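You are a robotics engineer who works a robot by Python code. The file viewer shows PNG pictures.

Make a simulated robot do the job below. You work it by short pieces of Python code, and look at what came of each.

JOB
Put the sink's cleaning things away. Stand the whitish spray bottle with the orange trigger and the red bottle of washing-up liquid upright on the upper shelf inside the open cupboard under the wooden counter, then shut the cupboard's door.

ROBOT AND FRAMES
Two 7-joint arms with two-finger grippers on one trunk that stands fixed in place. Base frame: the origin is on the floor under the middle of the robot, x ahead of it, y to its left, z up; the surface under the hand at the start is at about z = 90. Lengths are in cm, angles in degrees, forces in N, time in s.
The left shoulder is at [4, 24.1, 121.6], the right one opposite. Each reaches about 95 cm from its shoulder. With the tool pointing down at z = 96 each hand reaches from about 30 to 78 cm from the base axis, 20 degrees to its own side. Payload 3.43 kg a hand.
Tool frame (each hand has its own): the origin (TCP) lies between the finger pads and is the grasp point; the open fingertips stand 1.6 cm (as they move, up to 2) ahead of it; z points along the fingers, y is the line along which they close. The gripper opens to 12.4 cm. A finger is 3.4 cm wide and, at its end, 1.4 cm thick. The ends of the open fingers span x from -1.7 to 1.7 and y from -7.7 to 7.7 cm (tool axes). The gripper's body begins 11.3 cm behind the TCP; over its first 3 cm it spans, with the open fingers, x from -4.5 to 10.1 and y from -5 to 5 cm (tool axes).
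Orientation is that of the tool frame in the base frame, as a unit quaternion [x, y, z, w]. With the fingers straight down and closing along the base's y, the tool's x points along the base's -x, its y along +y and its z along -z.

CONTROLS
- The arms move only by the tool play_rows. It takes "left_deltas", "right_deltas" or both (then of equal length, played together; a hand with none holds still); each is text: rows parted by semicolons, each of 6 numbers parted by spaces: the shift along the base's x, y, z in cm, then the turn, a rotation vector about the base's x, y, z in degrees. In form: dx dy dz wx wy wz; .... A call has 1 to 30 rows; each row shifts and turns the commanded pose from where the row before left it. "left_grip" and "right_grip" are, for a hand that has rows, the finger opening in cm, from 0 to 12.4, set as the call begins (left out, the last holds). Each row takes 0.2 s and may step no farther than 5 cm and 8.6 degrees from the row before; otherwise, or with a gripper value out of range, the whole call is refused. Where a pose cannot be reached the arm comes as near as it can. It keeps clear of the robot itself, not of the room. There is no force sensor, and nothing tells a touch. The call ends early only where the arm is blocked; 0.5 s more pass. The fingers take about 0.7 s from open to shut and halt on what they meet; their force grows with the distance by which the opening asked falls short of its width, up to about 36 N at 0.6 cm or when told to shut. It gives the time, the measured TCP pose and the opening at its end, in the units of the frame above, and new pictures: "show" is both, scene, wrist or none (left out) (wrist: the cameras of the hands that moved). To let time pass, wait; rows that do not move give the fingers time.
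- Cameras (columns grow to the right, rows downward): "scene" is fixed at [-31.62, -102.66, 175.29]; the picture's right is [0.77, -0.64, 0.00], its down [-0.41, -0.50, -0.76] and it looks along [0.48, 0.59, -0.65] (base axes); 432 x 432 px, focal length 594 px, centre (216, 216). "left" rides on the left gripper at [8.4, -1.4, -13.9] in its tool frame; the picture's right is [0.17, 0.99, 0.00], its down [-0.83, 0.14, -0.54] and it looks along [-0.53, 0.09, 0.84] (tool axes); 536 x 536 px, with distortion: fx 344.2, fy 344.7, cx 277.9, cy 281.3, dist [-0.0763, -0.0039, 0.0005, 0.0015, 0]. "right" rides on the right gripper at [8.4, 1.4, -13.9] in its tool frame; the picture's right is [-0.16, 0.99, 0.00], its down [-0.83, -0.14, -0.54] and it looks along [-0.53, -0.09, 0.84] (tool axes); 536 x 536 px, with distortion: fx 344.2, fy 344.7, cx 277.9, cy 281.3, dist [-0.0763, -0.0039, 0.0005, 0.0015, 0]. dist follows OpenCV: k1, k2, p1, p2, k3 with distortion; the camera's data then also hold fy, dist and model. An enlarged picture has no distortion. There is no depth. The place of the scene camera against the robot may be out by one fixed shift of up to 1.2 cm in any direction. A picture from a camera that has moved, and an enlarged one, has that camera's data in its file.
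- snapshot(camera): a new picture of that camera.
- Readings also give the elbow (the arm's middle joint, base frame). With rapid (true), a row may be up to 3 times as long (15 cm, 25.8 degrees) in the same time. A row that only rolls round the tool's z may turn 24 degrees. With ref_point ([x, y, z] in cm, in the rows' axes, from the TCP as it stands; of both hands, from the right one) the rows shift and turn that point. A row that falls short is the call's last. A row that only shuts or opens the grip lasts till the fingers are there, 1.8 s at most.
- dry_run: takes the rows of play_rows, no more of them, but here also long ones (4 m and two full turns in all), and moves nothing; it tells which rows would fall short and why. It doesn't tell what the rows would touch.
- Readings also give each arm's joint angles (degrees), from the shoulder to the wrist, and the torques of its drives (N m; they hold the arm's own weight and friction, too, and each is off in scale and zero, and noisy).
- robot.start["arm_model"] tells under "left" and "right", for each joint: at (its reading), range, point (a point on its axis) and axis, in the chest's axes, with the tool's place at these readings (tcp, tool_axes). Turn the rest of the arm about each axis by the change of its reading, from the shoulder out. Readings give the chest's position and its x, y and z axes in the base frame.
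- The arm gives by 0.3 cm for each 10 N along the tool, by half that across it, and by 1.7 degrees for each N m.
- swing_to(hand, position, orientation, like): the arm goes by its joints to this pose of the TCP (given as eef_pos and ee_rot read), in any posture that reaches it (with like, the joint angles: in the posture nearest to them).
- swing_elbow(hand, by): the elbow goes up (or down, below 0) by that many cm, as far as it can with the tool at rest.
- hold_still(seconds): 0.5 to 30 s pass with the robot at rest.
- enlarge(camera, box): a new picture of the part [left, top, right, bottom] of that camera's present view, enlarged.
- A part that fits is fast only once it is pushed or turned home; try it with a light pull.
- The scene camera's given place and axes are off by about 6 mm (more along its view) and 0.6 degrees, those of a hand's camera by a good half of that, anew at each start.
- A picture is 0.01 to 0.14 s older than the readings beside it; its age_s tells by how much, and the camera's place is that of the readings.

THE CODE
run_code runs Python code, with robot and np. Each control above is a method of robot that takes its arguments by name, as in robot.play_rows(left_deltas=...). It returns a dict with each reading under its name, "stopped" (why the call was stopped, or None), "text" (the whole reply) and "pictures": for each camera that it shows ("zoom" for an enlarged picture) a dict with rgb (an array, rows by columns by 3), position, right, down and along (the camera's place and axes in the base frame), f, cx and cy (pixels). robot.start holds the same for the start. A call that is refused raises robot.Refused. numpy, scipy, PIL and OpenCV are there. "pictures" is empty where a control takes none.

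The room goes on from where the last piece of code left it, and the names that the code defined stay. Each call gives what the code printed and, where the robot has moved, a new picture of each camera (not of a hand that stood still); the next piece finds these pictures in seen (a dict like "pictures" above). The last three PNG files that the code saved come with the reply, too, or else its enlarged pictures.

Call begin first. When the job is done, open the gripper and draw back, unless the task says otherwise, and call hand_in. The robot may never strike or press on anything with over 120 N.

Request:
begin()

```text
The code runs in /workdir/runs/start0.
clock: 0.0
left_eef_pos: [33.79, 3.96, 118.58]
left_ee_rot: [0.186, 0.983, 0.0, 0.0]
left_finger_gap: 12.39
left_joint angles: [117.6, 25.2, -81.1, 117.0, -98.1, 118.3, -145.9]
left_joint torques: [18.62, 0.35, 7.03, -5.18, -0.13, -0.07, 0.16]
left_elbow: [34.42, 37.04, 137.85]
right_eef_pos: [44.99, -51.14, 118.48]
right_ee_rot: [0.188, 0.982, 0.001, 0.001]
right_finger_gap: 12.41
right_joint angles: [104.8, -10.9, 73.7, 91.1, 21.5, 138.5, 63.9]
right_joint torques: [17.85, -0.87, -4.9, -1.42, -0.08, -0.02, -0.11]
right_elbow: [39.14, -19.97, 131.84]
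chest position: [0.07, 0.04, 121.55]
chest axes: [[1.0, 0.0, 0.0], [0.0, 1.0, 0.0], [0.0, 0.0, 1.0]]
at 0 s; pictures: scene, right, left
```

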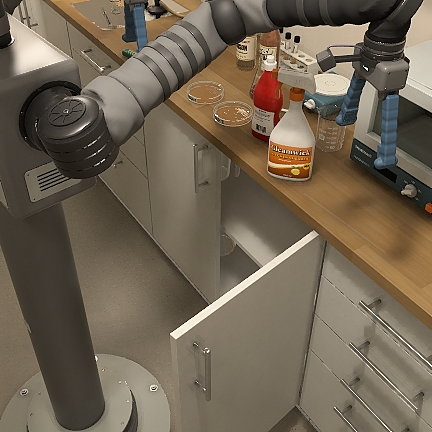

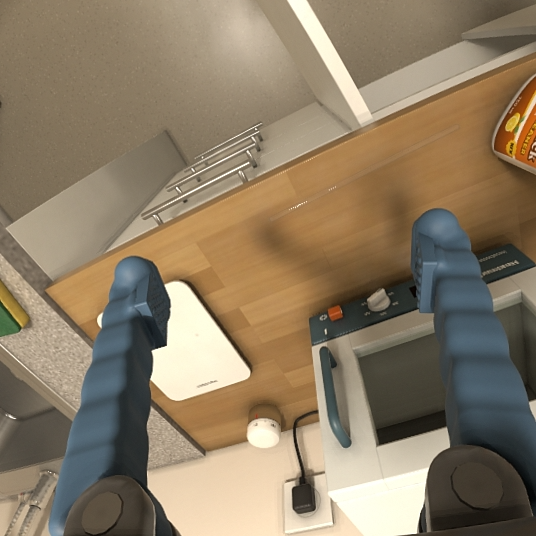

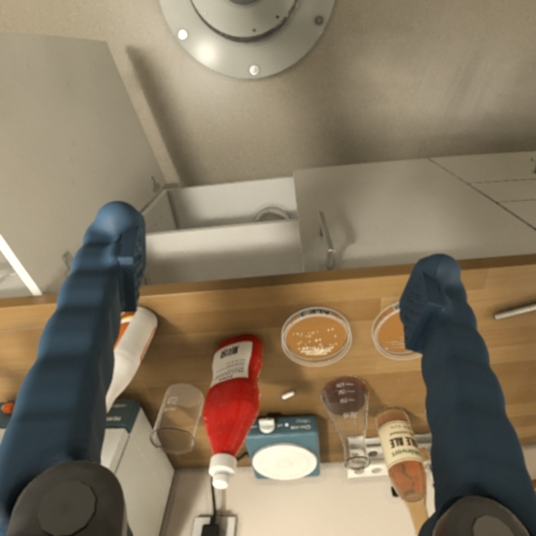

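```python
import numpy as np, cv2, json
from PIL import Image
from scipy.spatial.transform import Rotation as R
st=robot.start
print(st.keys())
for k,v in st['pictures'].items():
    print(k,{a:(b if a!='rgb' else b.shape) for a,b in v.items()})
print(json.dumps(st['arm_model'],default=str))
z=robot.enlarge(camera='scene',box=[220,20,380,200])
print({a:(b if a!='rgb' else b.shape) for a,b in z['pictures']['zoom'].items()})
z2=robot.enlarge(camera='scene',box=[150,130,370,432])
```

```text
dict_keys(['stopped', 'text', 'clock', 'left_eef_pos', 'left_ee_rot', 'left_finger_gap', 'left_joint angles', 'left_joint torques', 'left_elbow', 'right_eef_pos', 'right_ee_rot', 'right_finger_gap', 'right_joint angles', 'right_joint torques', 'right_elbow', 'chest position', 'chest axes', 'pictures', 'arm_model'])
scene {'position': array([ -31.62, -102.66,  175.29]), 'right': array([ 0.7714, -0.6363,  0.    ]), 'down': array([-0.4119, -0.4994, -0.7622]), 'along': array([ 0.485 ,  0.588 , -0.6473]), 'f': 593.5, 'cx': 216.0, 'cy': 216.0, 'age_s': 0.104, 'rgb': (432, 432, 3)}
right {'position': array([ 37.75, -46.71, 132.33]), 'right': array([ 0.517 ,  0.856 , -0.0014]), 'down': array([ 0.7208, -0.4344,  0.5401]), 'along': array([ 0.4617, -0.2802, -0.8416]), 'f': 344.2, 'cx': 277.9, 'cy': 281.3, 'fy': 344.7, 'dist': array([-0.0763, -0.0039,  0.0005,  0.0015,  0.    ]), 'model': 'radial', 'age_s': 0.113, 'rgb': (536, 536, 3)}
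left {'position': array([ 25.56,   5.62, 132.5 ]), 'right': array([ 0.2062,  0.9785, -0.0024]), 'down': array([ 0.8253, -0.1725,  0.5377]), 'along': array([ 0.5257, -0.1128, -0.8432]), 'f': 344.2, 'cx': 277.9, 'cy': 281.3, 'fy': 344.7, 'dist': array([-0.0763, -0.0039,  0.0005,  0.0015,  0.    ]), 'model': 'radial', 'age_s': 0.09, 'rgb': (536, 536, 3)}
{"left": {"at": [117.55, 25.22, -81.06, 116.96, -98.11, 118.27, -145.88], "range": [[-66.0, 170.0], [-23.0, 147.0], [-147.0, 147.0], [2.0, 144.0], [-164.0, 164.0], [-164.0, 164.0], [-172.0, 172.0]], "point": [[4.0, 16.83, 0.0], [4.0, 24.12, 0.0], [12.81, 28.81, 4.6], [34.32, 36.94, 16.37], [35.97, 26.32, 19.14], [33.82, 3.93, 21.55], [33.82, 3.92, 16.05]], "axis": [[0.0, -1.0, 0.0], [-0.4626, 0.0, 0.8866], [-0.8021, -0.4261, -0.4185], [0.5156, -0.1406, -0.8452], [0.095, 0.9898, -0.1066], [0.7145, 0.4905, 0.4989], [0.0006, 0.0016, 1.0]], "slides": [false, false, false, false, false, false, false], "tcp": [33.8, 3.89, -2.95], "tool_axes": [[-0.9308, 0.3654, 0.0], [0.3654, 0.9308, -0.0018], [-0.0006, -0.0016, -1.0]]}, "right": {"at": [104.79, -10.91, 73.74, 91.08, 21.51, 138.49, 63.92], "range": [[-66.0, 170.0], [-23.0, 147.0], [-147.0, 147.0], [2.0, 144.0], [-164.0, 164.0], [-164.0, 164.0], [-172.0, 172.0]], "point": [[4.0, -16.84, 0.0], [4.0, -24.13, 0.0], [14.43, -22.05, 2.75], [39.1, -20.14, 10.17], [42.99, -29.67, 14.3], [44.94, -51.08, 21.37], [44.94, -51.08, 15.87]], "axis": [[0.0, -1.0, 0.0], [0.2553, 0.0, -0.9669], [0.9494, 0.1893, 0.2507], [0.2964, -0.275, -0.9146], [0.0862, -0.946, 0.3124], [0.584, -0.6403, -0.4991], [0.0007, -0.0011, -1.0]], "slides": [false, false, false, false, false, false, false], "tcp": [44.96, -51.1, -3.13], "tool_axes": [[-0.9301, 0.3673, -0.0011], [0.3673, 0.9301, -0.0007], [0.0007, -0.0011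, -1.0]]}}
{'position': array([ -31.62, -102.66,  175.29]), 'right': array([ 0.7714, -0.6363,  0.    ]), 'down': array([-0.4119, -0.4994, -0.7622]), 'along': array([ 0.485 ,  0.588 , -0.6473]), 'f': 1424.3, 'cx': 14.4, 'cy': 470.4, 'age_s': 0.104, 'rgb': (432, 432, 3)}
at 0 s; pictures: 002_zoom.png, 003_zoom.png
```

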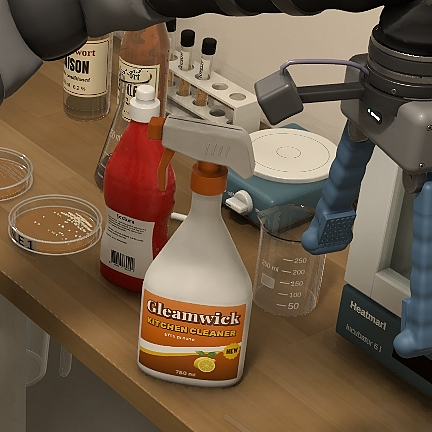

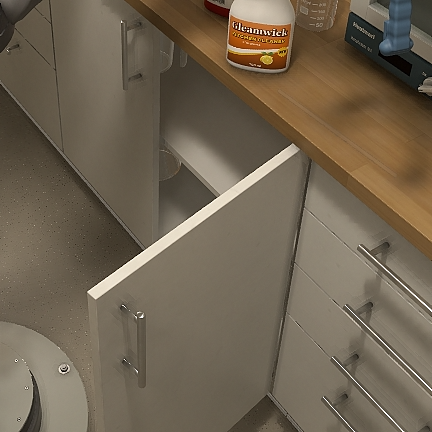

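```python
def ray(p,u,v):
    if p.get('dist') is not None:
        K=np.array([[p['f'],0,p['cx']],[0,p['fy'],p['cy']],[0,0,1]])
        n=cv2.undistortPointsIter(np.array([[[u,v]]],float),K,np.array(p['dist'],float),None,None,(3,100,1e-8))[0,0]
    else:
        n=np.array([(u-p['cx'])/p['f'],(v-p['cy'])/p['f']])
    d=n[0]*np.array(p['right'])+n[1]*np.array(p['down'])+np.array(p['along'])
    return np.array(p['position'],float),d/np.linalg.norm(d)
def proj(p,X):
    X=np.atleast_2d(np.array(X,float))-np.array(p['position'])
    c=np.stack([X@p['right'],X@p['down'],X@p['along']],1)
    x=c[:,0]/c[:,2];y=c[:,1]/c[:,2]
    if p.get('dist') is not None:
        k1,k2,p1,p2,k3=p['dist'];r2=x*x+y*y;s=1+k1*r2+k2*r2**2+k3*r2**3
        x,y=x*s+2*p1*x*y+p2*(r2+2*x*x),y*s+p1*(r2+2*y*y)+2*p2*x*y
        return np.stack([p['f']*x+p['cx'],p['fy']*y+p['cy']],1)
    return np.stack([p['f']*x+p['cx'],p['f']*y+p['cy']],1)
def hit(p,u,v,axis,val):
    o,d=ray(p,u,v);t=(val-o[axis])/d[axis];return o+t*d
def tri(*obs):
    A=np.zeros((3,3));b=np.zeros(3);rs=[]
    for p,u,v in obs:
        o,d=ray(p,u,v);M=np.eye(3)-np.outer(d,d);A+=M;b+=M@o;rs.append((o,M))
    X=np.linalg.solve(A,b)
    return X.round(2),[round(float(np.linalg.norm(M@(X-o))),2) for o,M in rs]
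np.set_printoptions(precision=2,suppress=True)
S0=st['pictures']['scene'];L0=st['pictures']['left'];R0=st['pictures']['right']
ZS1=z['pictures']['zoom'];ZS2=z2['pictures']['zoom']
ZL1=robot.enlarge(camera='left',box=[100,290,340,530])['pictures']['zoom']
ZL2=robot.enlarge(camera='left',box=[120,110,360,350])['pictures']['zoom']
ZR1=robot.enlarge(camera='right',box=[296,0,536,240])['pictures']['zoom']
```

```text
at 0 s; pictures: 004_zoom.png, 005_zoom.png, 006_zoom.png
```

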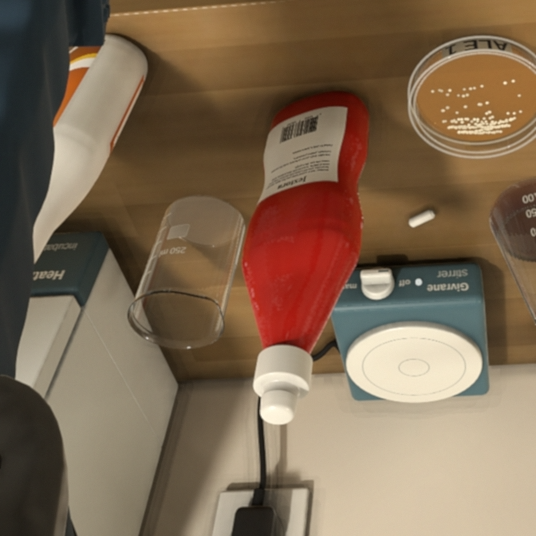

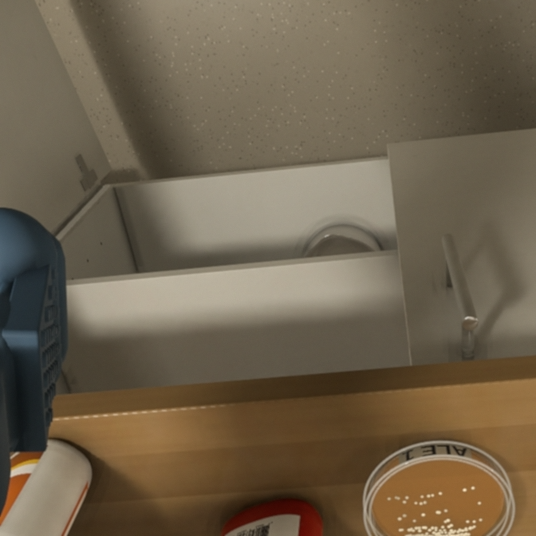

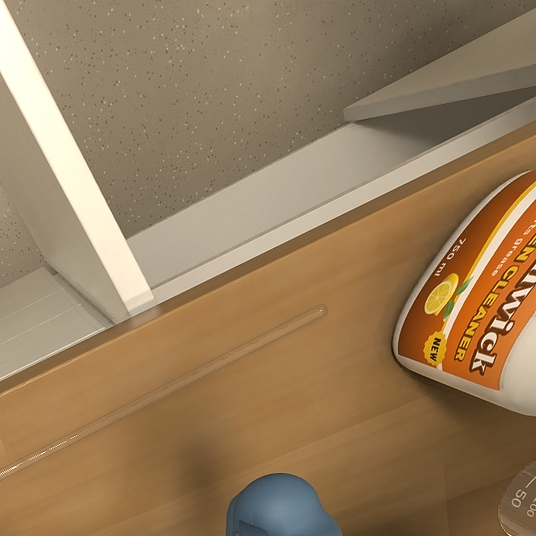

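```python
print('counter edge L', hit(ZL2,100,412,2,90),hit(ZL2,500,380,2,90), 'lower',hit(ZL2,100,391,2,87),hit(ZL2,500,358,2,87))
print('counter edge R', hit(R0,47,290,2,90),hit(R0,300,162,2,90),hit(R0,530,57,2,90))
print('counter edge S', hit(S0,170,98,2,90),hit(S0,430,318,2,90))
print('red cap top',tri((ZS1,146,89),(ZL1,277,412)))
print('red base L',hit(ZL1,320,92,2,90),hit(ZL1,368,110,2,90),hit(ZL1,272,115,2,90))
print('red base S',hit(ZS1,103,277,2,90),hit(ZS1,135,293,2,90))
print('spray base S',hit(ZS1,139,366,2,90),hit(ZS1,190,386,2,90),hit(ZS1,240,381,2,90))
print('spray base R',hit(ZR1,394,352,2,90),hit(ZR1,430,270,2,90),hit(ZR1,525,173,2,90))
print('spray base L',hit(ZL1,110,35,2,90),hit(ZL1,147,65,2,90))
print('door top hinge',tri((ZS2,296,146),(ZR1,152,298)))
print('left door bottom corner',tri((ZL2,388,145),(ZR1,345,110)))
print('left door handle top',tri((ZL2,470,323),(ZS2,122,22)),'bottom',tri((ZL2,447,237),(ZS2,125,89)))
for zz in (84,86,88):
    print(zz,'door top',hit(ZS2,296,146,2,zz),hit(ZS2,89,291,2,zz),hit(ZS2,97,298,2,zz), hit(ZR1,152,298,2,zz),hit(ZR1,0,10,2,zz),hit(L0,0,236,2,zz))
```

```text
counter edge L [ 50.63 -17.94  90.  ] [53.7   9.61 90.  ] lower [ 50.65 -18.88  87.  ] [53.84 10.08 87.  ]
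counter edge R [ 43.83 -92.32  90.  ] [ 47.74 -49.71  90.  ] [ 50.16 -21.92  90.  ]
counter edge S [55.62 24.07 90.  ] [ 44.25 -72.77  90.  ]
red cap top (array([ 62.69,  -8.95, 112.84]), [0.21, 0.21])
red base L [60.82 -8.35 90.  ] [63.44 -5.09 90.  ] [ 62.39 -12.78  90.  ]
red base S [60.75 -6.01 90.  ] [ 61.28 -10.58  90.  ]
spray base S [ 52.41 -20.61  90.  ] [ 54.01 -26.29  90.  ] [ 58.45 -28.88  90.  ]
spray base R [ 58.05 -28.66  90.  ] [ 54.5  -25.93  90.  ] [ 52.26 -20.68  90.  ]
spray base L [ 52.22 -22.19  90.  ] [ 55.48 -20.62  90.  ]
door top hinge (array([ 48.77, -39.91,  86.05]), [0.41, 0.41])
left door bottom corner (array([56.38,  4.07, 15.69]), [0.04, 0.04])
left door handle top (array([52.56,  8.65, 82.98]), [0.24, 0.24]) bottom (array([52.56,  8.61, 66.2 ]), [0.01, 0.01])
84 door top [ 50.89 -38.79  84.  ] [  7.87 -41.21  84.  ] [  8.   -42.84  84.  ] [ 48.98 -39.27  84.  ] [ 31.18 -40.87  84.  ] [ 37.81 -43.75  84.  ]
86 door top [ 49.08 -40.18  86.  ] [  7.   -42.56  86.  ] [  7.13 -44.15  86.  ] [ 48.52 -39.58  86.  ] [ 31.45 -41.11  86.  ] [ 37.3  -41.71  86.  ]
88 door top [ 47.27 -41.58  88.  ] [  6.14 -43.91  88.  ] [  6.26 -45.46  88.  ] [ 48.05 -39.89  88.  ] [ 31.72 -41.35  88.  ] [ 36.8  -39.68  88.  ]
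at 0 s; pictures: none, as the robot has not moved
```

```python
AM=st['arm_model'];CH=np.array(st['chest position'])
def fk(h,q,full=False):
    m=AM[h];Rm=np.eye(3);t=np.zeros(3);pts=[];axs=[]
    for i in range(7):
        p=np.array(m['point'][i]);a=np.array(m['axis'][i]);a=a/np.linalg.norm(a)
        pts.append(Rm@p+t+CH);axs.append(Rm@a)
        Ri=R.from_rotvec(a*np.radians(q[i]-m['at'][i])).as_matrix()
        t=Rm@(p-Ri@p)+t;Rm=Rm@Ri
    tcp=Rm@np.array(m['tcp'])+t+CH
    T=Rm@np.array(m['tool_axes']).T
    if full:return tcp,T,np.array(pts),np.array(axs)
    return tcp,T
cur=dict(st)
def upd(r):
    for k,v in r.items():
        if k not in('pictures','text'):cur[k]=v
    return r
def pose(h):
    return np.array(cur[h+'_eef_pos'],float),R.from_quat(cur[h+'_ee_rot'])
def ori(yaw,pitch,roll=0):
    # pitch: degrees below horizontal of tool z; yaw: heading of tool z; roll 0: camera underneath (as at start), 180: on top
    base=R.from_matrix(np.array([[0,0,1],[0,1,0],[-1,0,0]],float))
    return R.from_euler('z',yaw,degrees=True)*R.from_euler('y',pitch,degrees=True)*base*R.from_euler('z',roll,degrees=True)
print(ori(0,90).as_matrix(), ori(-21.4,90).as_quat())
def mkrows(p0,r0,wps,step=4.0,ang=7.0):
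    rows=[]
    for p1,r1 in wps:
        p1=np.array(p1,float);dp=p1-p0;dr=(r1*r0.inv()).as_rotvec(degrees=True)
        n=max(1,int(np.ceil(max(np.linalg.norm(dp)/step,np.linalg.norm(dr)/ang))))
        rows+= [np.r_[dp/n,dr/n]]*n
        p0,r0=p1,r1
    return rows
def txt(rows):return '; '.join(' '.join('%.4f'%x for x in r) for r in rows)
p,r=pose('left')
d=robot.dry_run(left_deltas=txt(mkrows(p,r,[([32,-8,100],ori(-21,85)),([33,-12,74],ori(-15,62))])))
print(d)
```

```text
[[-1.  0.  0.]
 [ 0.  1.  0.]
 [-0.  0. -1.]] [ 0.19  0.98 -0.    0.  ]
{'stopped': None, 'text': 'every row is in reach', 'every row is in reach': '', 'pictures': {}}
at 0 s; pictures: scene
```

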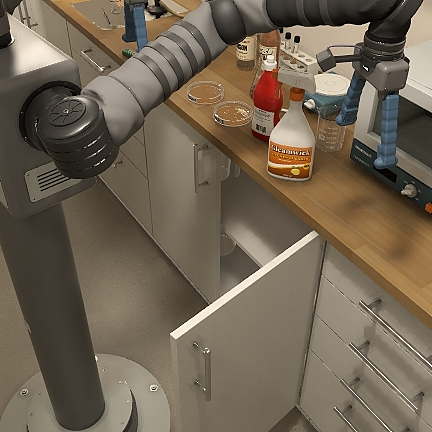

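```python
cmd={}
for h in('left','right'):cmd[h]=pose(h)
def brief(h):
    p,r=pose(h);M=r.as_matrix();zt=M[:,2]
    print(h,'tcp',p,'yaw %.1f pitch %.1f'%(np.degrees(np.arctan2(zt[1],zt[0])),-np.degrees(np.arcsin(zt[2]))),'gap',cur[h+'_finger_gap'],'q',cur[h+'_joint angles'],'elb',cur[h+'_elbow'],'tq',cur[h+'_joint torques'],'t',cur['clock'])
def go(h,wps,grip=None,step=4.0,ang=7.0,show=None,dry=False):
    p0,r0=cmd[h]
    rows=mkrows(p0,r0,wps,step,ang)
    if dry:
        d=robot.dry_run(**{h+'_deltas':txt(rows)});print(d['text']);return d
    for i in range(0,len(rows),30):
        kw={h+'_deltas':txt(rows[i:i+30])}
        if grip is not None:kw[h+'_grip']=grip
        if show:kw['show']=show
        r=upd(robot.play_rows(**kw))
        if r['stopped']:
            print('STOPPED',r['stopped'],r['text']);cmd[h]=pose(h);brief(h);raise RuntimeError('stopped')
    cmd[h]=(np.array(wps[-1][0],float),wps[-1][1])
    p,rr=pose(h)
    print('err',(p-cmd[h][0]),(rr*cmd[h][1].inv()).as_rotvec(degrees=True));brief(h)
    return r
def snap(c,name=None):
    p=robot.snapshot(camera=c)['pictures'][c]
    if name:Image.fromarray(p['rgb']).save(name+'.png')
    return p
def zoom(c,box):
    return robot.enlarge(camera=c,box=box)['pictures']['zoom']
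go('left',[([35,2,102],ori(-21,70))])
L1=snap('left','L1')
go('left',[([36,-8,78],ori(-15,62))])
L2=snap('left')
```

```text
err [ 0.   -0.25 -0.1 ] [ 0.12  0.06 -0.17]
left tcp [ 35.     1.75 101.9 ] yaw -20.9 pitch 70.1 gap 12.39 q [103.2, 24.0, -94.2, 139.3, -132.1, 100.3, -115.3] elb [37.83, 36.16, 129.36] tq [17.95, 0.64, 6.68, -1.35, -0.53, -0.25, 0.18] t 1.6
err [-0.06  0.    0.03] [-0.15  0.   -0.08]
left tcp [35.94 -8.   78.03] yaw -15.3 pitch 62.0 gap 12.39 q [86.8, -4.7, -127.3, 117.0, -164.3, 87.0, -80.5] elb [40.21, 18.63, 117.69] tq [17.95, -0.33, 7.39, 1.36, -0.47, -0.01, 0.15] t 3.6
at 4 s; pictures: scene, left, L1.png
```

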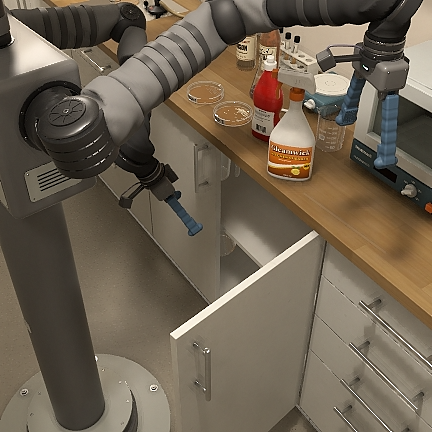

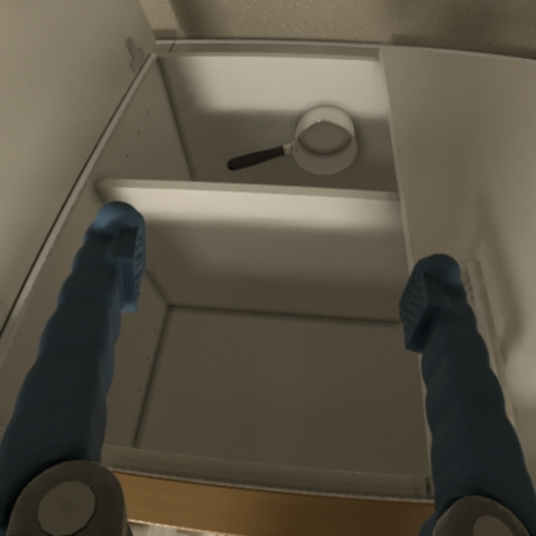

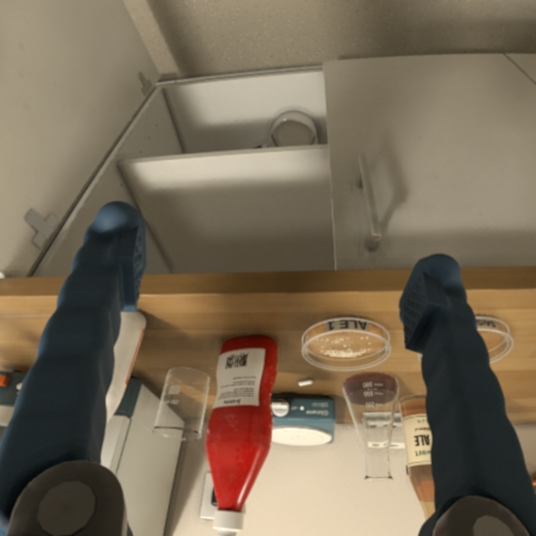

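```python
def crop(p,box,name,size=800,gain=1.0):
    l,t,r,b=box;s=size/max(r-l,b-t)
    im=Image.fromarray(np.clip(p['rgb']*gain,0,255).astype('uint8')).crop(box).resize((int((r-l)*s),int((b-t)*s)),Image.BICUBIC)
    a=np.array(im)
    stp=10 if max(r-l,b-t)<=130 else 20 if max(r-l,b-t)<=300 else 50
    for x in range((l//stp+1)*stp,r,stp):
        X=int((x-l+.5)*s);cv2.line(a,(X,0),(X,8),(0,255,0),1);cv2.putText(a,str(x),(X-12,20),0,.38,(0,255,0),1)
    for y in range((t//stp+1)*stp,b,stp):
        Y=int((y-t+.5)*s);cv2.line(a,(0,Y),(8,Y),(0,255,0),1);cv2.putText(a,str(y),(10,Y+4),0,.38,(0,255,0),1)
    Image.fromarray(a).save(name+'.png')
ZL3=zoom('left',[60,20,260,220]);ZL4=zoom('left',[60,280,300,520]);ZL5=zoom('left',[260,20,460,220])
print('shelf corner',tri((L1,119,165),(L2,96,187)))
print('floor corner',tri((L1,158,85),(L2,153,54)))
print('left door bottom',tri((L1,322,62),(L2,380,46),(ZL2,388,145)))
print('handle bottom',tri((L1,362,156),(L2,473,262),(ZL2,447,237)))
```

```text
shelf corner (array([ 54.43, -39.27,  52.14]), [0.32, 0.32])
floor corner (array([ 52.02, -39.47,  18.2 ]), [0.18, 0.18])
left door bottom (array([56.84,  4.16, 13.26]), [0.05, 0.24, 0.2])
handle bottom (array([52.31,  8.73, 66.58]), [0.17, 0.03, 0.16])
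at 4 s; pictures: 014_zoom.png, 015_zoom.png, 016_zoom.png
```

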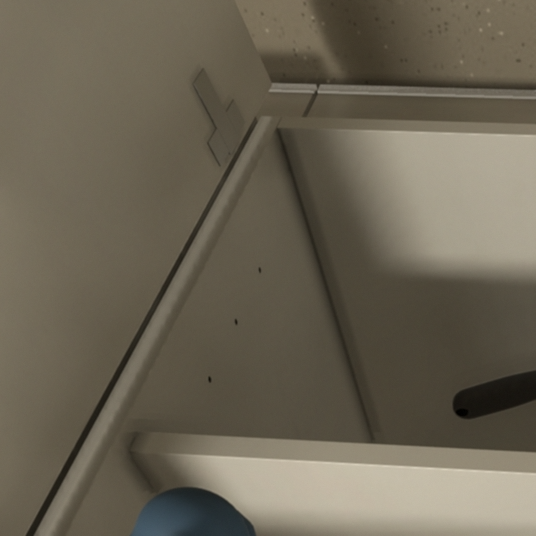

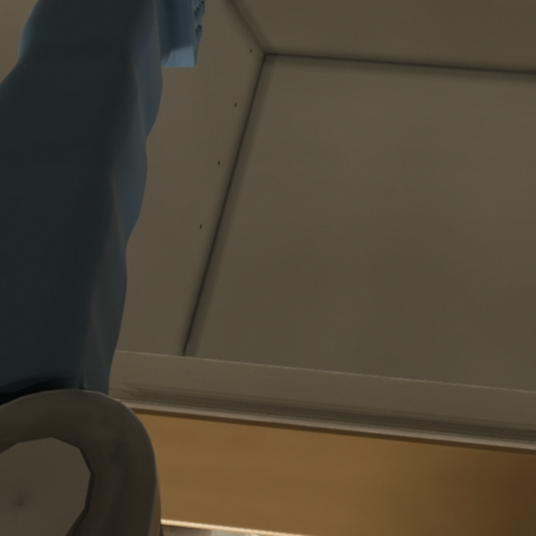

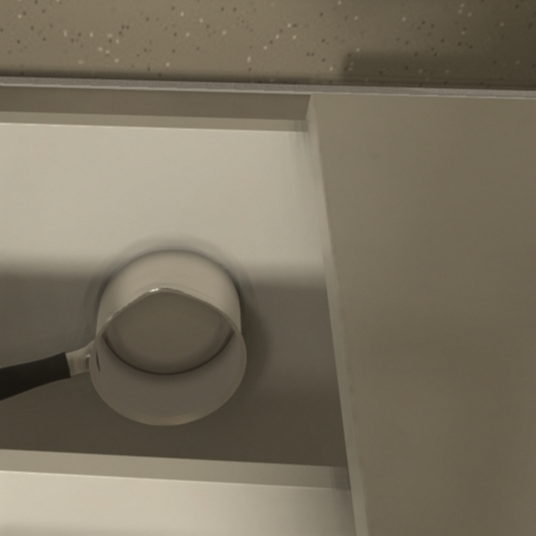

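```python
crop(L1,(100,40,360,300),'c1',gain=1.3)
go('left',[([41,-12,66],ori(-8,60))],dry=True)
go('left',[([41,-12,66],ori(-8,60))])
L3=snap('left')
crop(L3,(0,0,536,536),'c2',size=1072,gain=1.6)
```

```text
every row is in reach
err [-0.11 -0.01 -0.01] [-0.19  0.16 -0.13]
left tcp [ 40.89 -12.01  65.99] yaw -8.5 pitch 60.1 gap 12.39 q [72.5, -12.9, -134.2, 88.2, -163.9, 76.3, -76.7] elb [36.57, 13.99, 109.11] tq [18.4, -3.19, 6.44, 1.11, -0.66, -0.01, 0.12] t 5.0
at 5 s; pictures: scene, left, c1.png, c2.png
```

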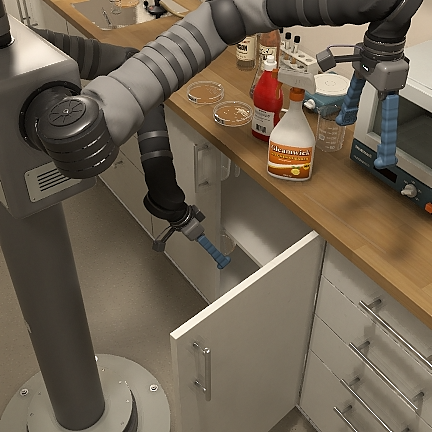

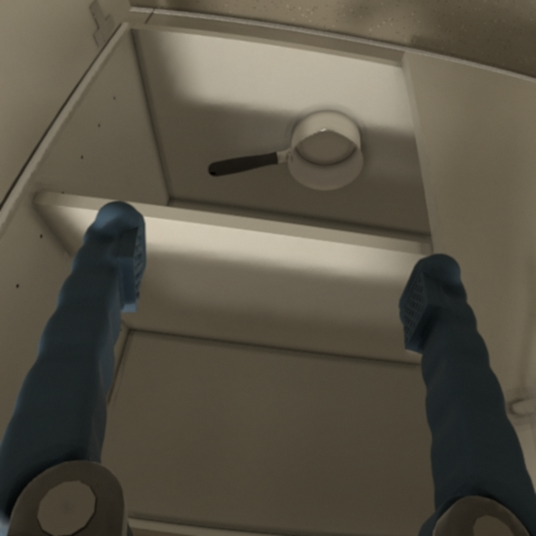

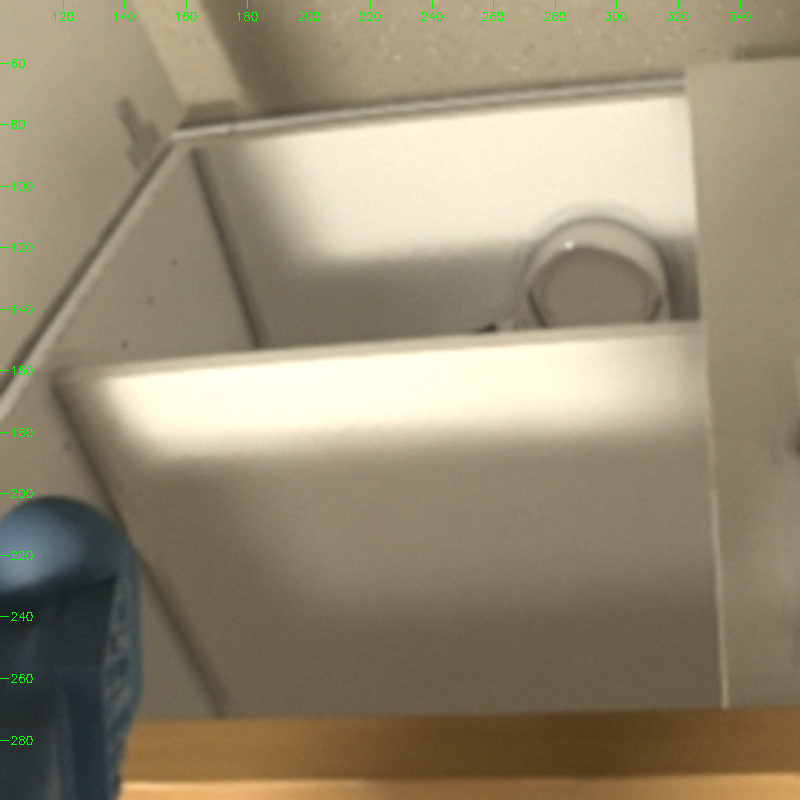

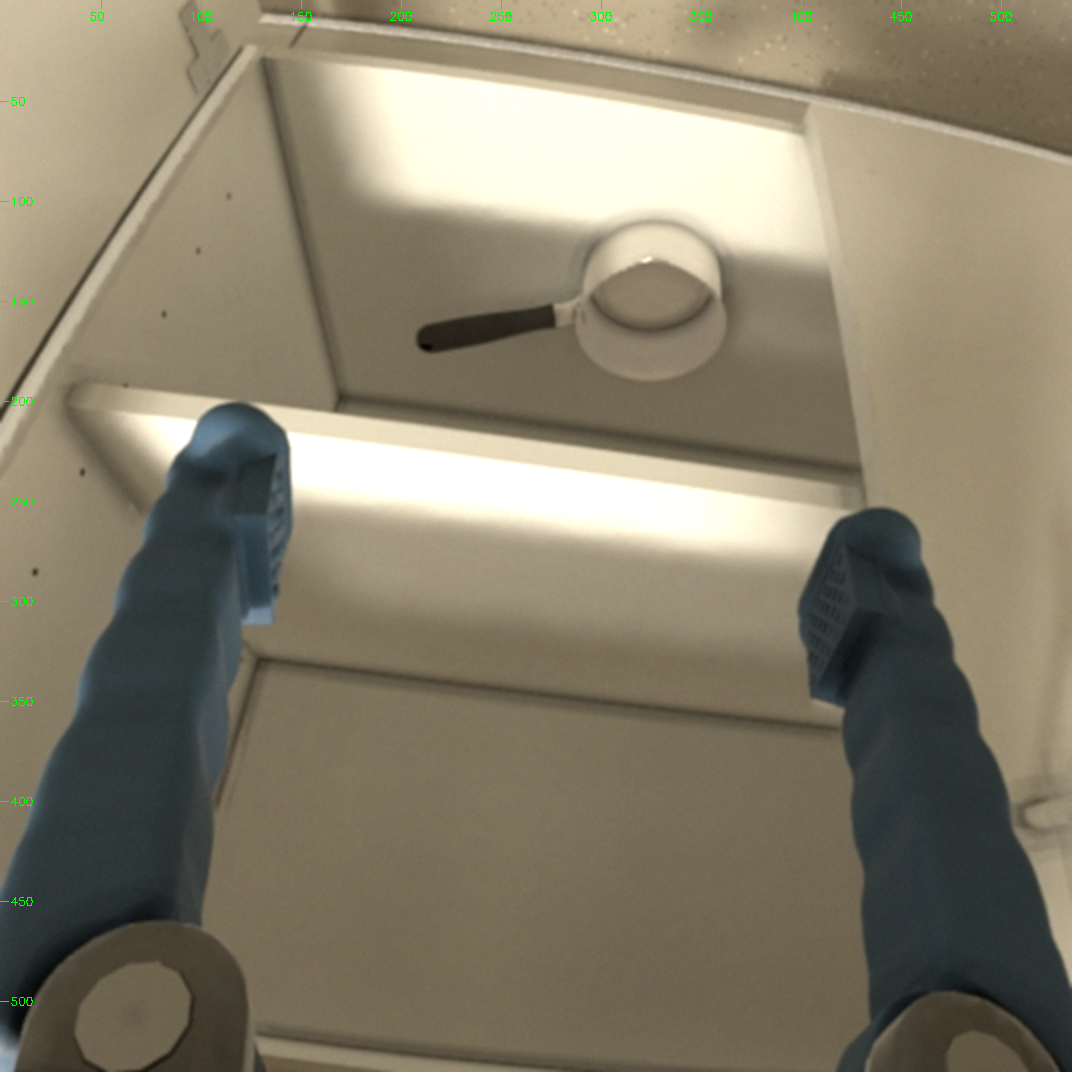

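```python
from scipy.optimize import least_squares
def fitline(obs,x0=(55,50,0.1),slope=None):
    def res(v):
        s=v[2] if slope is None else slope
        P=np.array([v[0],0,v[1]]);D=np.array([s,1,0]);out=[]
        for p,u,w in obs:
            o,d=ray(p,u,w);n=np.cross(d,D);out.append((o-P)@n/np.linalg.norm(n))
        return out
    s=least_squares(res,x0);return np.round(s.x,3).tolist(),np.round(s.fun,2).tolist()
c1=lambda X,Y:(L1,100+X/3.077-.5,40+Y/3.077-.5)
c2=lambda X,Y:(L3,X/2-.5,Y/2-.5)
print('shelf top',fitline([(ZL3,140,449),(ZL3,530,472),(ZL5,5,470),(ZL5,345,488),(ZL2,70,285),(ZL2,397,256),c1(110,375),c1(690,333),c2(80,406),c2(320,435),c2(830,505)]))
print('shelf bottom',fitline([(ZL3,140,433),(ZL3,530,451),(ZL5,5,449),(ZL5,345,466),(ZL2,70,280),(ZL2,396,250),c1(70,366),c1(690,321),c2(80,381),c2(320,411),c2(850,484)]))
print('counter top',fitline([(ZL2,100,412),(ZL2,500,380),c1(130,783),c1(790,773),(ZL4,170,521),(R0,47,290),(R0,300,162),(R0,530,57)],(52,90,.1)))
print('counter bottom',fitline([(ZL2,100,391),(ZL2,500,358),c1(130,722),c1(790,707),(ZL4,170,416),(ZL4,530,453)],(52,86,.1)))
print('rail',fitline([(ZL4,120,351),(ZL4,530,392),c2(260,1037),c2(780,1071)],(55,80,.1),slope=.11))
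print('holes',tri((ZL3,260,270),c2(229,196),c1(174,262)),tri((ZL3,236,322),c2(198,250),c1(151,301)),tri((ZL3,210,379),c2(164,314),c1(124,344)))
print('shelf back corner',tri((ZL4,266,54),c2(259,659)))
print('shelf front corner',tri((ZL3,131,449),c2(68,404),c1(55,379)))
print('leftdoor edge', hit(L3,429,200,0,55.5),hit(L2,412,270,0,55.5),hit(L2,404,270,0,57.3))
print('door handle L',tri((ZL2,470,323),(L1,374,247),(ZS2,122,22)))
print('red cap',tri((ZS1,146,89),(ZL1,277,412)), 'collar', tri((ZL1,283,361),(L1,229,515),(ZS1,145,114)))
print('stir bar',tri((ZL1,422,218),(L1,305,382)))
```

```text
shelf top ([58.859, 51.875, 0.111], [-0.06, 0.07, 0.07, 0.06, 0.21, 0.25, -0.28, -0.37, 0.06, 0.02, -0.02])
shelf bottom ([58.877, 50.195, 0.11], [0.12, 0.01, 0.05, 0.03, 0.19, 0.18, -0.32, -0.24, -0.01, 0.04, -0.03])
counter top ([52.066, 90.52, 0.091], [-0.11, 0.35, -0.37, -0.1, 0.22, 0.06, 0.08, -0.03])
counter bottom ([52.117, 87.658, 0.112], [0.21, 0.16, -0.23, -0.25, 0.05, 0.13])
rail ([95.241, 85.113, 0.1], [-0.14, 0.16, 0.35, -0.37])
holes (array([ 58.17, -40.13,  28.13]), [0.07, 0.35, 0.36]) (array([ 58.06, -40.11,  34.67]), [0.09, 0.37, 0.39]) (array([ 57.84, -40.  ,  41.35]), [0.05, 0.32, 0.29])
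shelf back corner (array([ 94.12, -44.21,  52.49]), [0.19, 0.19])
shelf front corner (array([ 53.53, -38.93,  52.71]), [0.1, 0.29, 0.36])
leftdoor edge [55.5   3.05 47.23] [55.5   3.49 65.64] [57.3   3.08 64.53]
door handle L (array([52.52,  8.46, 83.62]), [0.1, 0.67, 0.64])
red cap (array([ 62.69,  -8.95, 112.84]), [0.21, 0.21]) collar (array([ 62.67,  -8.94, 110.28]), [0.07, 0.27, 0.31])
stir bar (array([76.18, -3.08, 90.76]), [0.09, 0.09])
at 5 s; pictures: none, as the robot has not moved
```

```python
print('front rail', hit(ZL4,170,404,0,54.0),hit(ZL4,530,440,0,56.6),hit(ZL4,170,412,0,54.0))
go('left',[([36,-6,80],ori(-15,62)),([35,4,102],ori(-21,70))])
def ik(h,p,r,q0,w=0.002,qref=None):
    rg=np.array(AM[h]['range']);Rt=r.as_matrix();p=np.array(p,float)
    qref=np.array(q0 if qref is None else qref,float)
    def res(q):
        t,T=fk(h,q);return np.r_[t-p,R.from_matrix(T@Rt.T).as_rotvec()*30,w*(q-qref)]
    s=least_squares(res,np.clip(q0,rg[:,0]+1.01,rg[:,1]-1.01),bounds=(rg[:,0]+1,rg[:,1]-1),max_nfev=60)
    return s.x,np.linalg.norm(s.fun[:6])
def margin(h,q):
    rg=np.array(AM[h]['range']);return np.minimum(q-rg[:,0],rg[:,1]-q).min()
def fam(h,p,r,n=30,seed=0):
    rg=np.array(AM[h]['range']);rs=np.random.RandomState(seed);out=[]
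    for i in range(n):
        q,e=ik(h,p,r,rs.uniform(rg[:,0],rg[:,1]),w=0.0005)
        if e<0.2:out.append(q)
    out.sort(key=lambda q:(np.sign(q[5]),np.sign(q[4]),q[2]))
    for q in out:print(np.round(q).astype(int),'elb',fk(h,q,True)[2][3].round(0),'m %.0f'%margin(h,q))
    return out
import time;t0=time.time()
for nm,p,r in [('A',[56,-24.5,100],ori(-50,30)),('B',[42,-15,103],ori(-30,30)),('D',[68,-25,62],ori(-6,30))]:
    print(nm);fam('right',p,r,n=24)
print(time.time()-t0)
```

```text
front rail [ 54.   -22.92  87.49] [56.6  -8.09 87.59] [ 54.   -22.82  87.77]
err [-0.16 -0.1   0.08] [-0.24  0.01 -0.22]
left tcp [ 34.84   3.9  102.08] yaw -21.8 pitch 69.9 gap 12.39 q [120.9, 24.9, -109.8, 141.9, -120.1, 77.7, -104.9] elb [33.94, 37.12, 138.26] tq [16.74, 0.31, 6.79, -2.94, -0.4, -0.23, 0.13] t 8.1
A
[  24   -3  -25  116   -1 -137   95] elb [ 21. -21.  89.] m 20
[  24   -4  -25  116   -2 -136   94] elb [ 21. -21.  89.] m 19
[  23   -5  -23  116   -6 -133   91] elb [ 21. -19.  89.] m 18
[  20  -14  -17  116  -21 -119   77] elb [ 19. -14.  89.] m 9
[  18  -20  -13  116  -30 -110   69] elb [ 17. -11.  90.] m 3
[  18  -22  -12  116  -32 -108   67] elb [ 17. -10.  90.] m 1
[  18  -22  -12  116  -32 -108   67] elb [ 17. -10.  90.] m 1
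[ 115   16 -136  116  102 -118 -171] elb [ 37. -32. 135.] m 1
[  26    1  -28  116    8 -145  104] elb [ 23. -23.  90.] m 19
[  25   -2  -26  116    1 -139   98] elb [ 22. -21.  89.] m 21
[ 113   19 -133  116 -163  123  -75] elb [ 38. -34. 133.] m 1
[ 113   19 -133  116 -163  123  -75] elb [ 38. -34. 133.] m 1
[ 25   0 -27 116  74 142 170] elb [ 22. -22.  90.] m 2
[ 25  -2 -26 116  75 139 171] elb [ 22. -21.  89.] m 1
B
[  11   -7  -46  143   -1 -150   89] elb [ 13. -18.  86.] m 1
[   9   -8  -45  143   -4 -147   85] elb [ 12. -17.  86.] m 1
[   6  -12  -43  143  -14 -137   76] elb [ 10. -15.  87.] m 1
[   5  -12  -43  143  -15 -135   74] elb [ 10. -14.  87.] m 1
[   1  -17  -41  143  -25 -124   64] elb [  7. -11.  87.] m 1
[   0  -18  -41  143  -27 -122   62] elb [  6. -11.  87.] m 1
[  -4  -22  -39  143  -32 -114   56] elb [ 4. -9. 88.] m 1
[  -4  -22  -39  143  -32 -114   56] elb [ 4. -9. 88.] m 1
[ 141  -15 -138  143 -133   90  -30] elb [ 28. -13. 147.] m 1
[ 119    5 -126  143 -163  133  -64] elb [ 37. -25. 138.] m 1
[ 119    5 -126  143 -163  133  -64] elb [ 37. -25. 138.] m 1
[  2 -16 -41 143  68 126 157] elb [  7. -12.  87.] m 1
[ -4 -22 -39 143  73 114 161] elb [ 4. -9. 88.] m 1
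D
[ 27  23 -56  59 -26 -38 103] elb [ 21. -36.  91.] m 46
[ 24  21 -49  59 -28 -35  97] elb [ 20. -35.  90.] m 44
[ 19  16 -35  59 -31 -30  83] elb [ 18. -32.  89.] m 39
[ 14  -7  11  59  -7 -15   4] elb [ 16. -20.  87.] m 16
[ 15  -8  13  59  -3 -15  -1] elb [ 16. -20.  87.] m 15
[ 16 -11  19  59   7 -14 -18] elb [ 17. -18.  88.] m 12
[ 16 -13  23  59  13 -15 -28] elb [ 17. -17.  88.] m 10
[ 21 -21  42  59  35 -19 -65] elb [ 19. -13.  90.] m 2
[ 22 -22  44  59  37 -20 -69] elb [ 19. -12.  90.] m 1
[ 23 -22  45  59  37 -20 -70] elb [ 19. -12.  90.] m 1
[  65  -18  146   59   37  -51 -144] elb [ 35. -14. 104.] m 1
[  23   19  -45   59  134   34 -104] elb [ 20. -34.  90.] m 30
6.7316060066223145
at 8 s; pictures: scene, left
```

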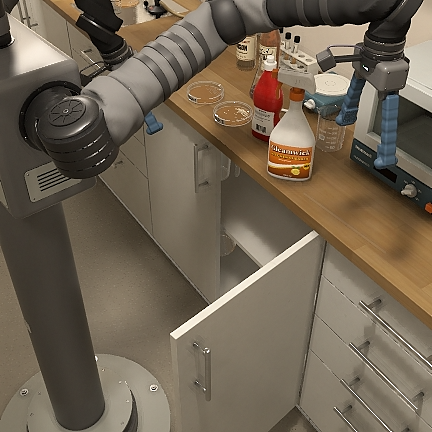

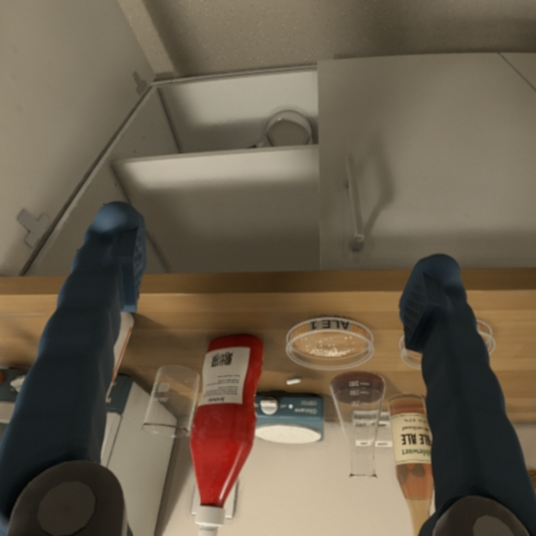

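```python
print(hit(ZL4,170,355,0,54.0),'jug',hit(ZS2,165,68,2,52),hit(ZS2,183,63,2,52))
w=[([44,6,108],ori(-50,55))]
go('left',w,dry=True);go('left',w)
L4=snap('left')
ZL6=zoom('left',[140,270,400,530])
```

```text
[ 54.  -23.5  85.7] jug [76.12 23.42 52.  ] [80.84 22.18 52.  ]
every row is in reach
err [-0.01 -0.02 -0.11] [-0.04  0.07 -0.15]
left tcp [ 43.99   5.98 107.89] yaw -50.3 pitch 55.0 gap 12.39 q [122.3, 46.3, -112.7, 135.2, -112.3, 56.0, -150.8] elb [27.78, 48.56, 135.24] tq [17.72, -1.97, 7.35, -3.52, -0.63, -0.62, 0.13] t 9.7
at 10 s; pictures: scene, left, 026_zoom.png
```

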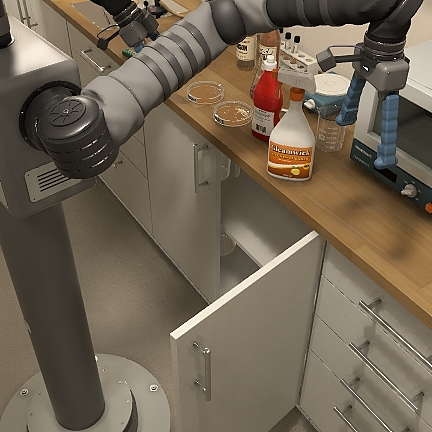

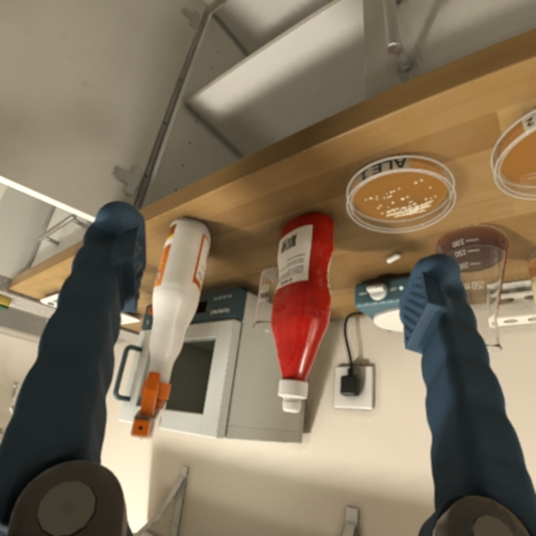

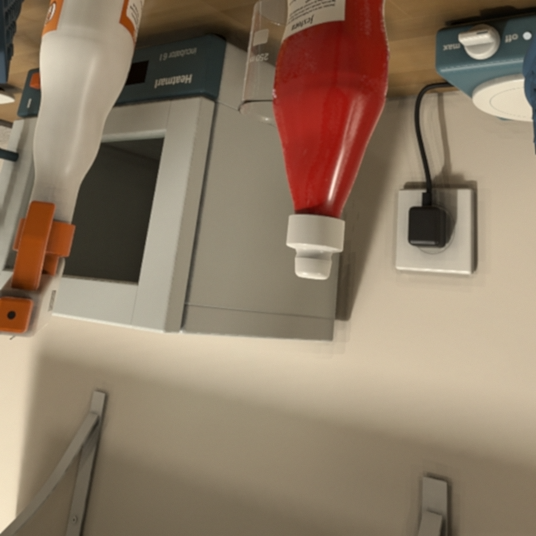

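```python
ZL7=zoom('left',[60,205,300,445])
ZS3=zoom('scene',[235,50,375,190])
ZL8=zoom('left',[200,195,430,425])
```

```text
at 10 s; pictures: 028_zoom.png, 029_zoom.png, 030_zoom.png
```

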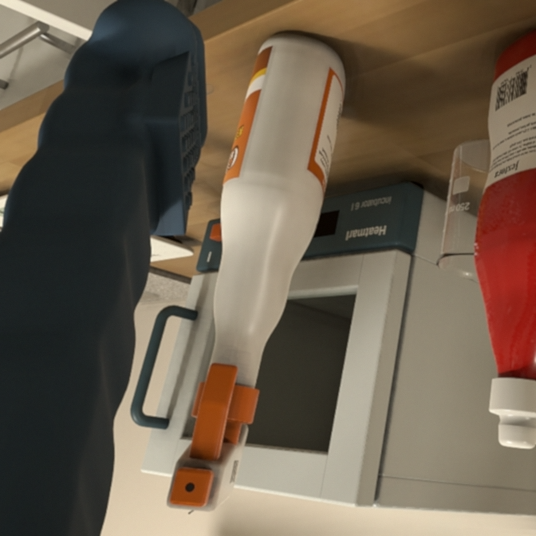

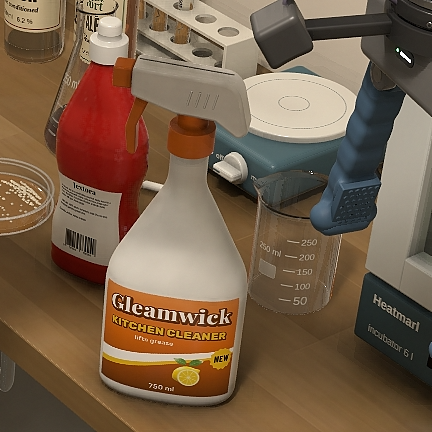

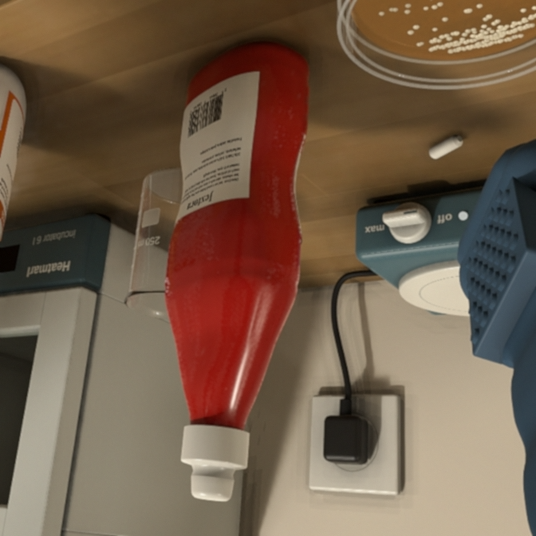

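```python
print('collar',tri((ZL7,227,403),(ZS3,191,136)))
print('nozzle',tri((ZL7,189,487),(ZS3,115,72)))
print('trigger tip',tri((ZL7,223,366),(ZS3,131,152)))
print('label top-left',tri((ZL7,223,182),(ZS3,107,280)))
print('label bottom-left',tri((ZL7,272,48),(ZS3,102,375),(ZR1,528,174)))
print('red cap',tri((ZS1,146,89),(ZL1,277,412),(ZL8,212,497),(ZS3,111,22)))
print('red barcode',tri((ZS3,81,241),(ZL1,299,127),(ZL8,204,113)))
print('red label corners',tri((ZS3,59,172),(ZL1,338,181),(ZL8,249,197)),tri((ZS3,120,193),(ZL1,259,202),(ZL8,176,221)))
print('red label bottom',tri((ZS3,57,248),(ZL1,347,107),(ZL8,260,71)))
# spray silhouettes: bearing of the edges as seen from L4
for nm,p,u,v in [('l',ZL7,222,200),('r',ZL7,322,210),('l0',ZL7,257,55),('r0',ZL7,345,75)]:
    print(nm,hit(p,u,v,1,-23))
print(L4['position'])
print('beaker',tri((ZS1,293,222),(ZL1,176,318)))
```

```text
collar (array([ 55.52, -24.71, 112.08]), [0.14, 0.14])
nozzle (array([ 52.09, -20.17, 116.35]), [0.15, 0.15])
trigger tip (array([ 53.01, -21.44, 110.39]), [0.22, 0.22])
label top-left (array([ 50.84, -22.03, 100.56]), [0.05, 0.05])
label bottom-left (array([ 51.66, -21.51,  91.35]), [0.1, 0.21, 0.26])
red cap (array([ 62.79,  -8.86, 112.8 ]), [0.23, 0.22, 0.31, 0.24])
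red barcode (array([60.48, -9.32, 93.89]), [0.07, 0.17, 0.15])
red label corners (array([60.81, -6.1 , 99.19]), [0.3, 0.22, 0.11]) (array([ 61.94, -12.  ,  99.14]), [0.06, 0.15, 0.13])
red label bottom (array([61.02, -6.08, 91.77]), [0.3, 0.16, 0.14])
l [ 51.52 -23.   101.31]
r [ 58.28 -23.    99.72]
l0 [ 51.41 -23.    91.49]
r0 [ 58.01 -23.    89.7 ]
[ 33.47  16.39 114.44]
beaker (array([ 72.17, -21.98, 100.07]), [0.17, 0.17])
at 10 s; pictures: none, as the robot has not moved
```

```python
go('left',[([40,20,110],ori(-50,55)),([40,34,110],ori(-55,55))])
def chain(h,q,wps,n=4):
    p0,r0=fk(h,q);r0=R.from_matrix(r0)
    for p1,r1 in wps:
        p1=np.array(p1,float);dr=(r1*r0.inv()).as_rotvec()
        for i in range(1,n+1):
            q,e=ik(h,p0+(p1-p0)*i/n,R.from_rotvec(dr*i/n)*r0,q)
        P=fk(h,q,True)[2]
        print(p1,np.round(q).astype(int),'elb',P[3].round(0),'wr',P[5].round(0),'m %.0f e %.2f'%(margin(h,q),e))
        p0,r0=p1,r1
    return q
qA,e=ik('right',[55.6,-24.7,99],ori(-53,25),[24,-3,-25,116,-1,-137,95]);print(qA,e)
qP=chain('right',qA,[([47.8,-14.3,100],ori(-53,25)),([44,-14,108],ori(-53,25))])
print()
chain('right',qA,[([55.6,-24.7,102],ori(-53,25)),([41,-20,102],ori(-53,25)),([41,-20,85],ori(-45,25)),([42,-20,65],ori(-20,25)),([48,-26,63],ori(-6,25)),([66,-28,62],ori(-6,25))])
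q0=np.array(cur['right_joint angles'])
for s in np.linspace(0,1,11):
    q=q0+(qP-q0)*s;t,T,P,_=fk('right',q,True);print('%.1f'%s,t.round(0),'wr',P[5].round(0),'elb',P[3].round(0),'z',T[:,2])
```

```text
err [  0.73 -17.21  -0.39] [-0.09 -0.03  4.87]
left tcp [ 40.73  16.79 109.61] yaw -50.2 pitch 54.9 gap 12.39 q [146.2, 65.1, -135.0, 141.4, -96.9, 53.3, -172.7] elb [15.58, 56.31, 134.96] tq [12.72, -8.78, 6.75, -3.73, -0.18, -0.59, 0.15] t 11.0
[  22.57   -0.79  -28.73  113.64   -6.52 -135.48  100.22] 0.00011614530866348108
[ 47.8 -14.3 100. ] [  16  -13  -40  116  -17 -146  106] elb [ 16. -14.  88.] wr [ 34.   3. 110.] m 10 e 0.00
[ 44. -14. 108.] [  20  -20  -43  124  -19 -155   98] elb [18. -9. 91.] wr [ 31.   4. 118.] m 3 e 0.00

[ 55.6 -24.7 102. ] [  25   -3  -28  115   -6 -138   97] elb [ 22. -21.  90.] wr [ 42.  -7. 112.] m 20 e 0.00
[ 41. -20. 102.] [   9   -8  -42  134  -17 -151  100] elb [ 12. -17.  86.] wr [ 28.  -2. 112.] m 10 e 0.00
[ 41. -20.  85.] [  -3   10  -47  123  -16 -130  117] elb [  4. -28.  85.] wr [25. -4. 95.] m 21 e 0.00
[ 42. -20.  65.] [  2  30 -66  98 -25 -92 131] elb [  7. -40.  88.] wr [ 21. -12.  75.] m 41 e 0.00
[ 48. -26.  63.] [ 13  42 -73  92 -32 -68 132] elb [ 11. -46.  93.] wr [ 26. -24.  73.] m 40 e 0.00
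[ 66. -28.  62.] [ 32  30 -75  61 -32 -46 130] elb [ 22. -40.  94.] wr [ 44. -26.  72.] m 42 e 0.00
0.0 [ 45. -51. 118.] wr [ 45. -51. 143.] elb [ 39. -20. 132.] z [ 0.  0. -1.]
0.1 [ 34. -59. 124.] wr [ 45. -48. 143.] elb [ 40. -19. 127.] z [-0.44 -0.45 -0.77]
0.2 [ 30. -61. 138.] wr [ 46. -44. 143.] elb [ 40. -18. 122.] z [-0.66 -0.72 -0.21]
0.3 [ 33. -57. 152.] wr [ 47. -38. 142.] elb [ 40. -17. 117.] z [-0.53 -0.74  0.41]
0.4 [ 44. -46. 160.] wr [ 47. -32. 140.] elb [ 39. -16. 112.] z [-0.14 -0.56  0.82]
0.5 [ 56. -33. 159.] wr [ 48. -25. 138.] elb [ 37. -15. 108.] z [ 0.36 -0.3   0.88]
0.6 [ 66. -22. 149.] wr [ 47. -19. 134.] elb [ 34. -14. 103.] z [ 0.76 -0.12  0.63]
0.7 [ 69. -14. 135.] wr [ 45. -12. 129.] elb [ 31. -13.  99.] z [ 0.97 -0.1   0.23]
0.8 [ 65. -11. 121.] wr [ 42.  -6. 125.] elb [ 27. -12.  96.] z [ 0.96 -0.23 -0.16]
0.9 [ 56. -12. 112.] wr [ 37.  -0. 121.] elb [ 22. -11.  93.] z [ 0.79 -0.47 -0.39]
1.0 [ 44. -14. 108.] wr [ 31.   4. 118.] elb [18. -9. 91.] z [ 0.55 -0.72 -0.42]
at 11 s; pictures: scene, left
```

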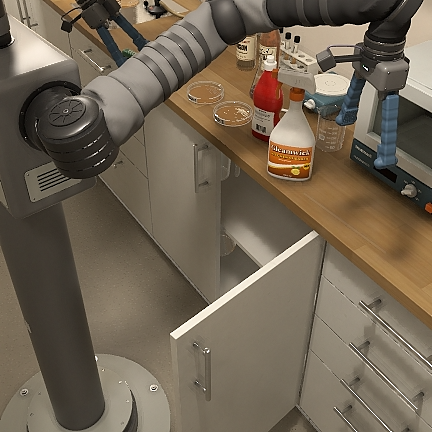

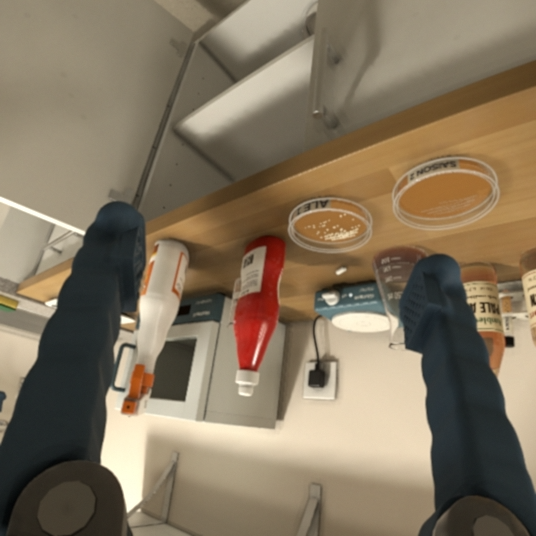

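```python
L5=seen['left']
def go(h,wps,grip=None,step=4.0,ang=7.0,show=None,dry=False,check=True):
    p0,r0=cmd[h]
    rows=mkrows(p0,r0,wps,step,ang)
    if dry:
        d=robot.dry_run(**{h+'_deltas':txt(rows[:30])});print(d['text']);return d
    for i in range(0,len(rows),30):
        kw={h+'_deltas':txt(rows[i:i+30])}
        if check:
            d=robot.dry_run(**kw)
            if 'every row is in reach' not in d['text']:
                print(d['text']);raise RuntimeError('dry run fails')
        if grip is not None:kw[h+'_grip']=grip
        if show:kw['show']=show
        r=upd(robot.play_rows(**kw))
        if r['stopped']:
            print('STOPPED',r['stopped'],r['text']);cmd[h]=pose(h);brief(h);raise RuntimeError('stopped')
    cmd[h]=(np.array(wps[-1][0],float),wps[-1][1])
    p,rr=pose(h);ep=p-cmd[h][0];er=(rr*cmd[h][1].inv()).as_rotvec(degrees=True)
    print('err',ep,er);brief(h)
    if np.linalg.norm(ep)>1.5 or np.linalg.norm(er)>5:
        print(r['text']);cmd[h]=pose(h);raise RuntimeError('short')
    return r
cmd['left']=pose('left')
r=go('left',[([42,20,110],ori(-25,65)),([46,36,112],ori(-15,65))])
print(r['text'])
```

```text
left hand would fall short: row 9 (row 9: joint 3, 7 at its end (1 is at the shoulder); short by 1.2 cm and 0.0 degrees; another posture of the arm reaches the last pose)
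Traceback (most recent call last):
  File "code14", line 26, in <module>
    r=go('left',[([42,20,110],ori(-25,65)),([46,36,112],ori(-15,65))])
  File "code14", line 13, in go
    print(d['text']);raise RuntimeError('dry run fails')
                     ^^^^^^^^^^^^^^^^^^^^^^^^^^^^^^^^^^^
RuntimeError: dry run fails
at 11 s; pictures: scene
```

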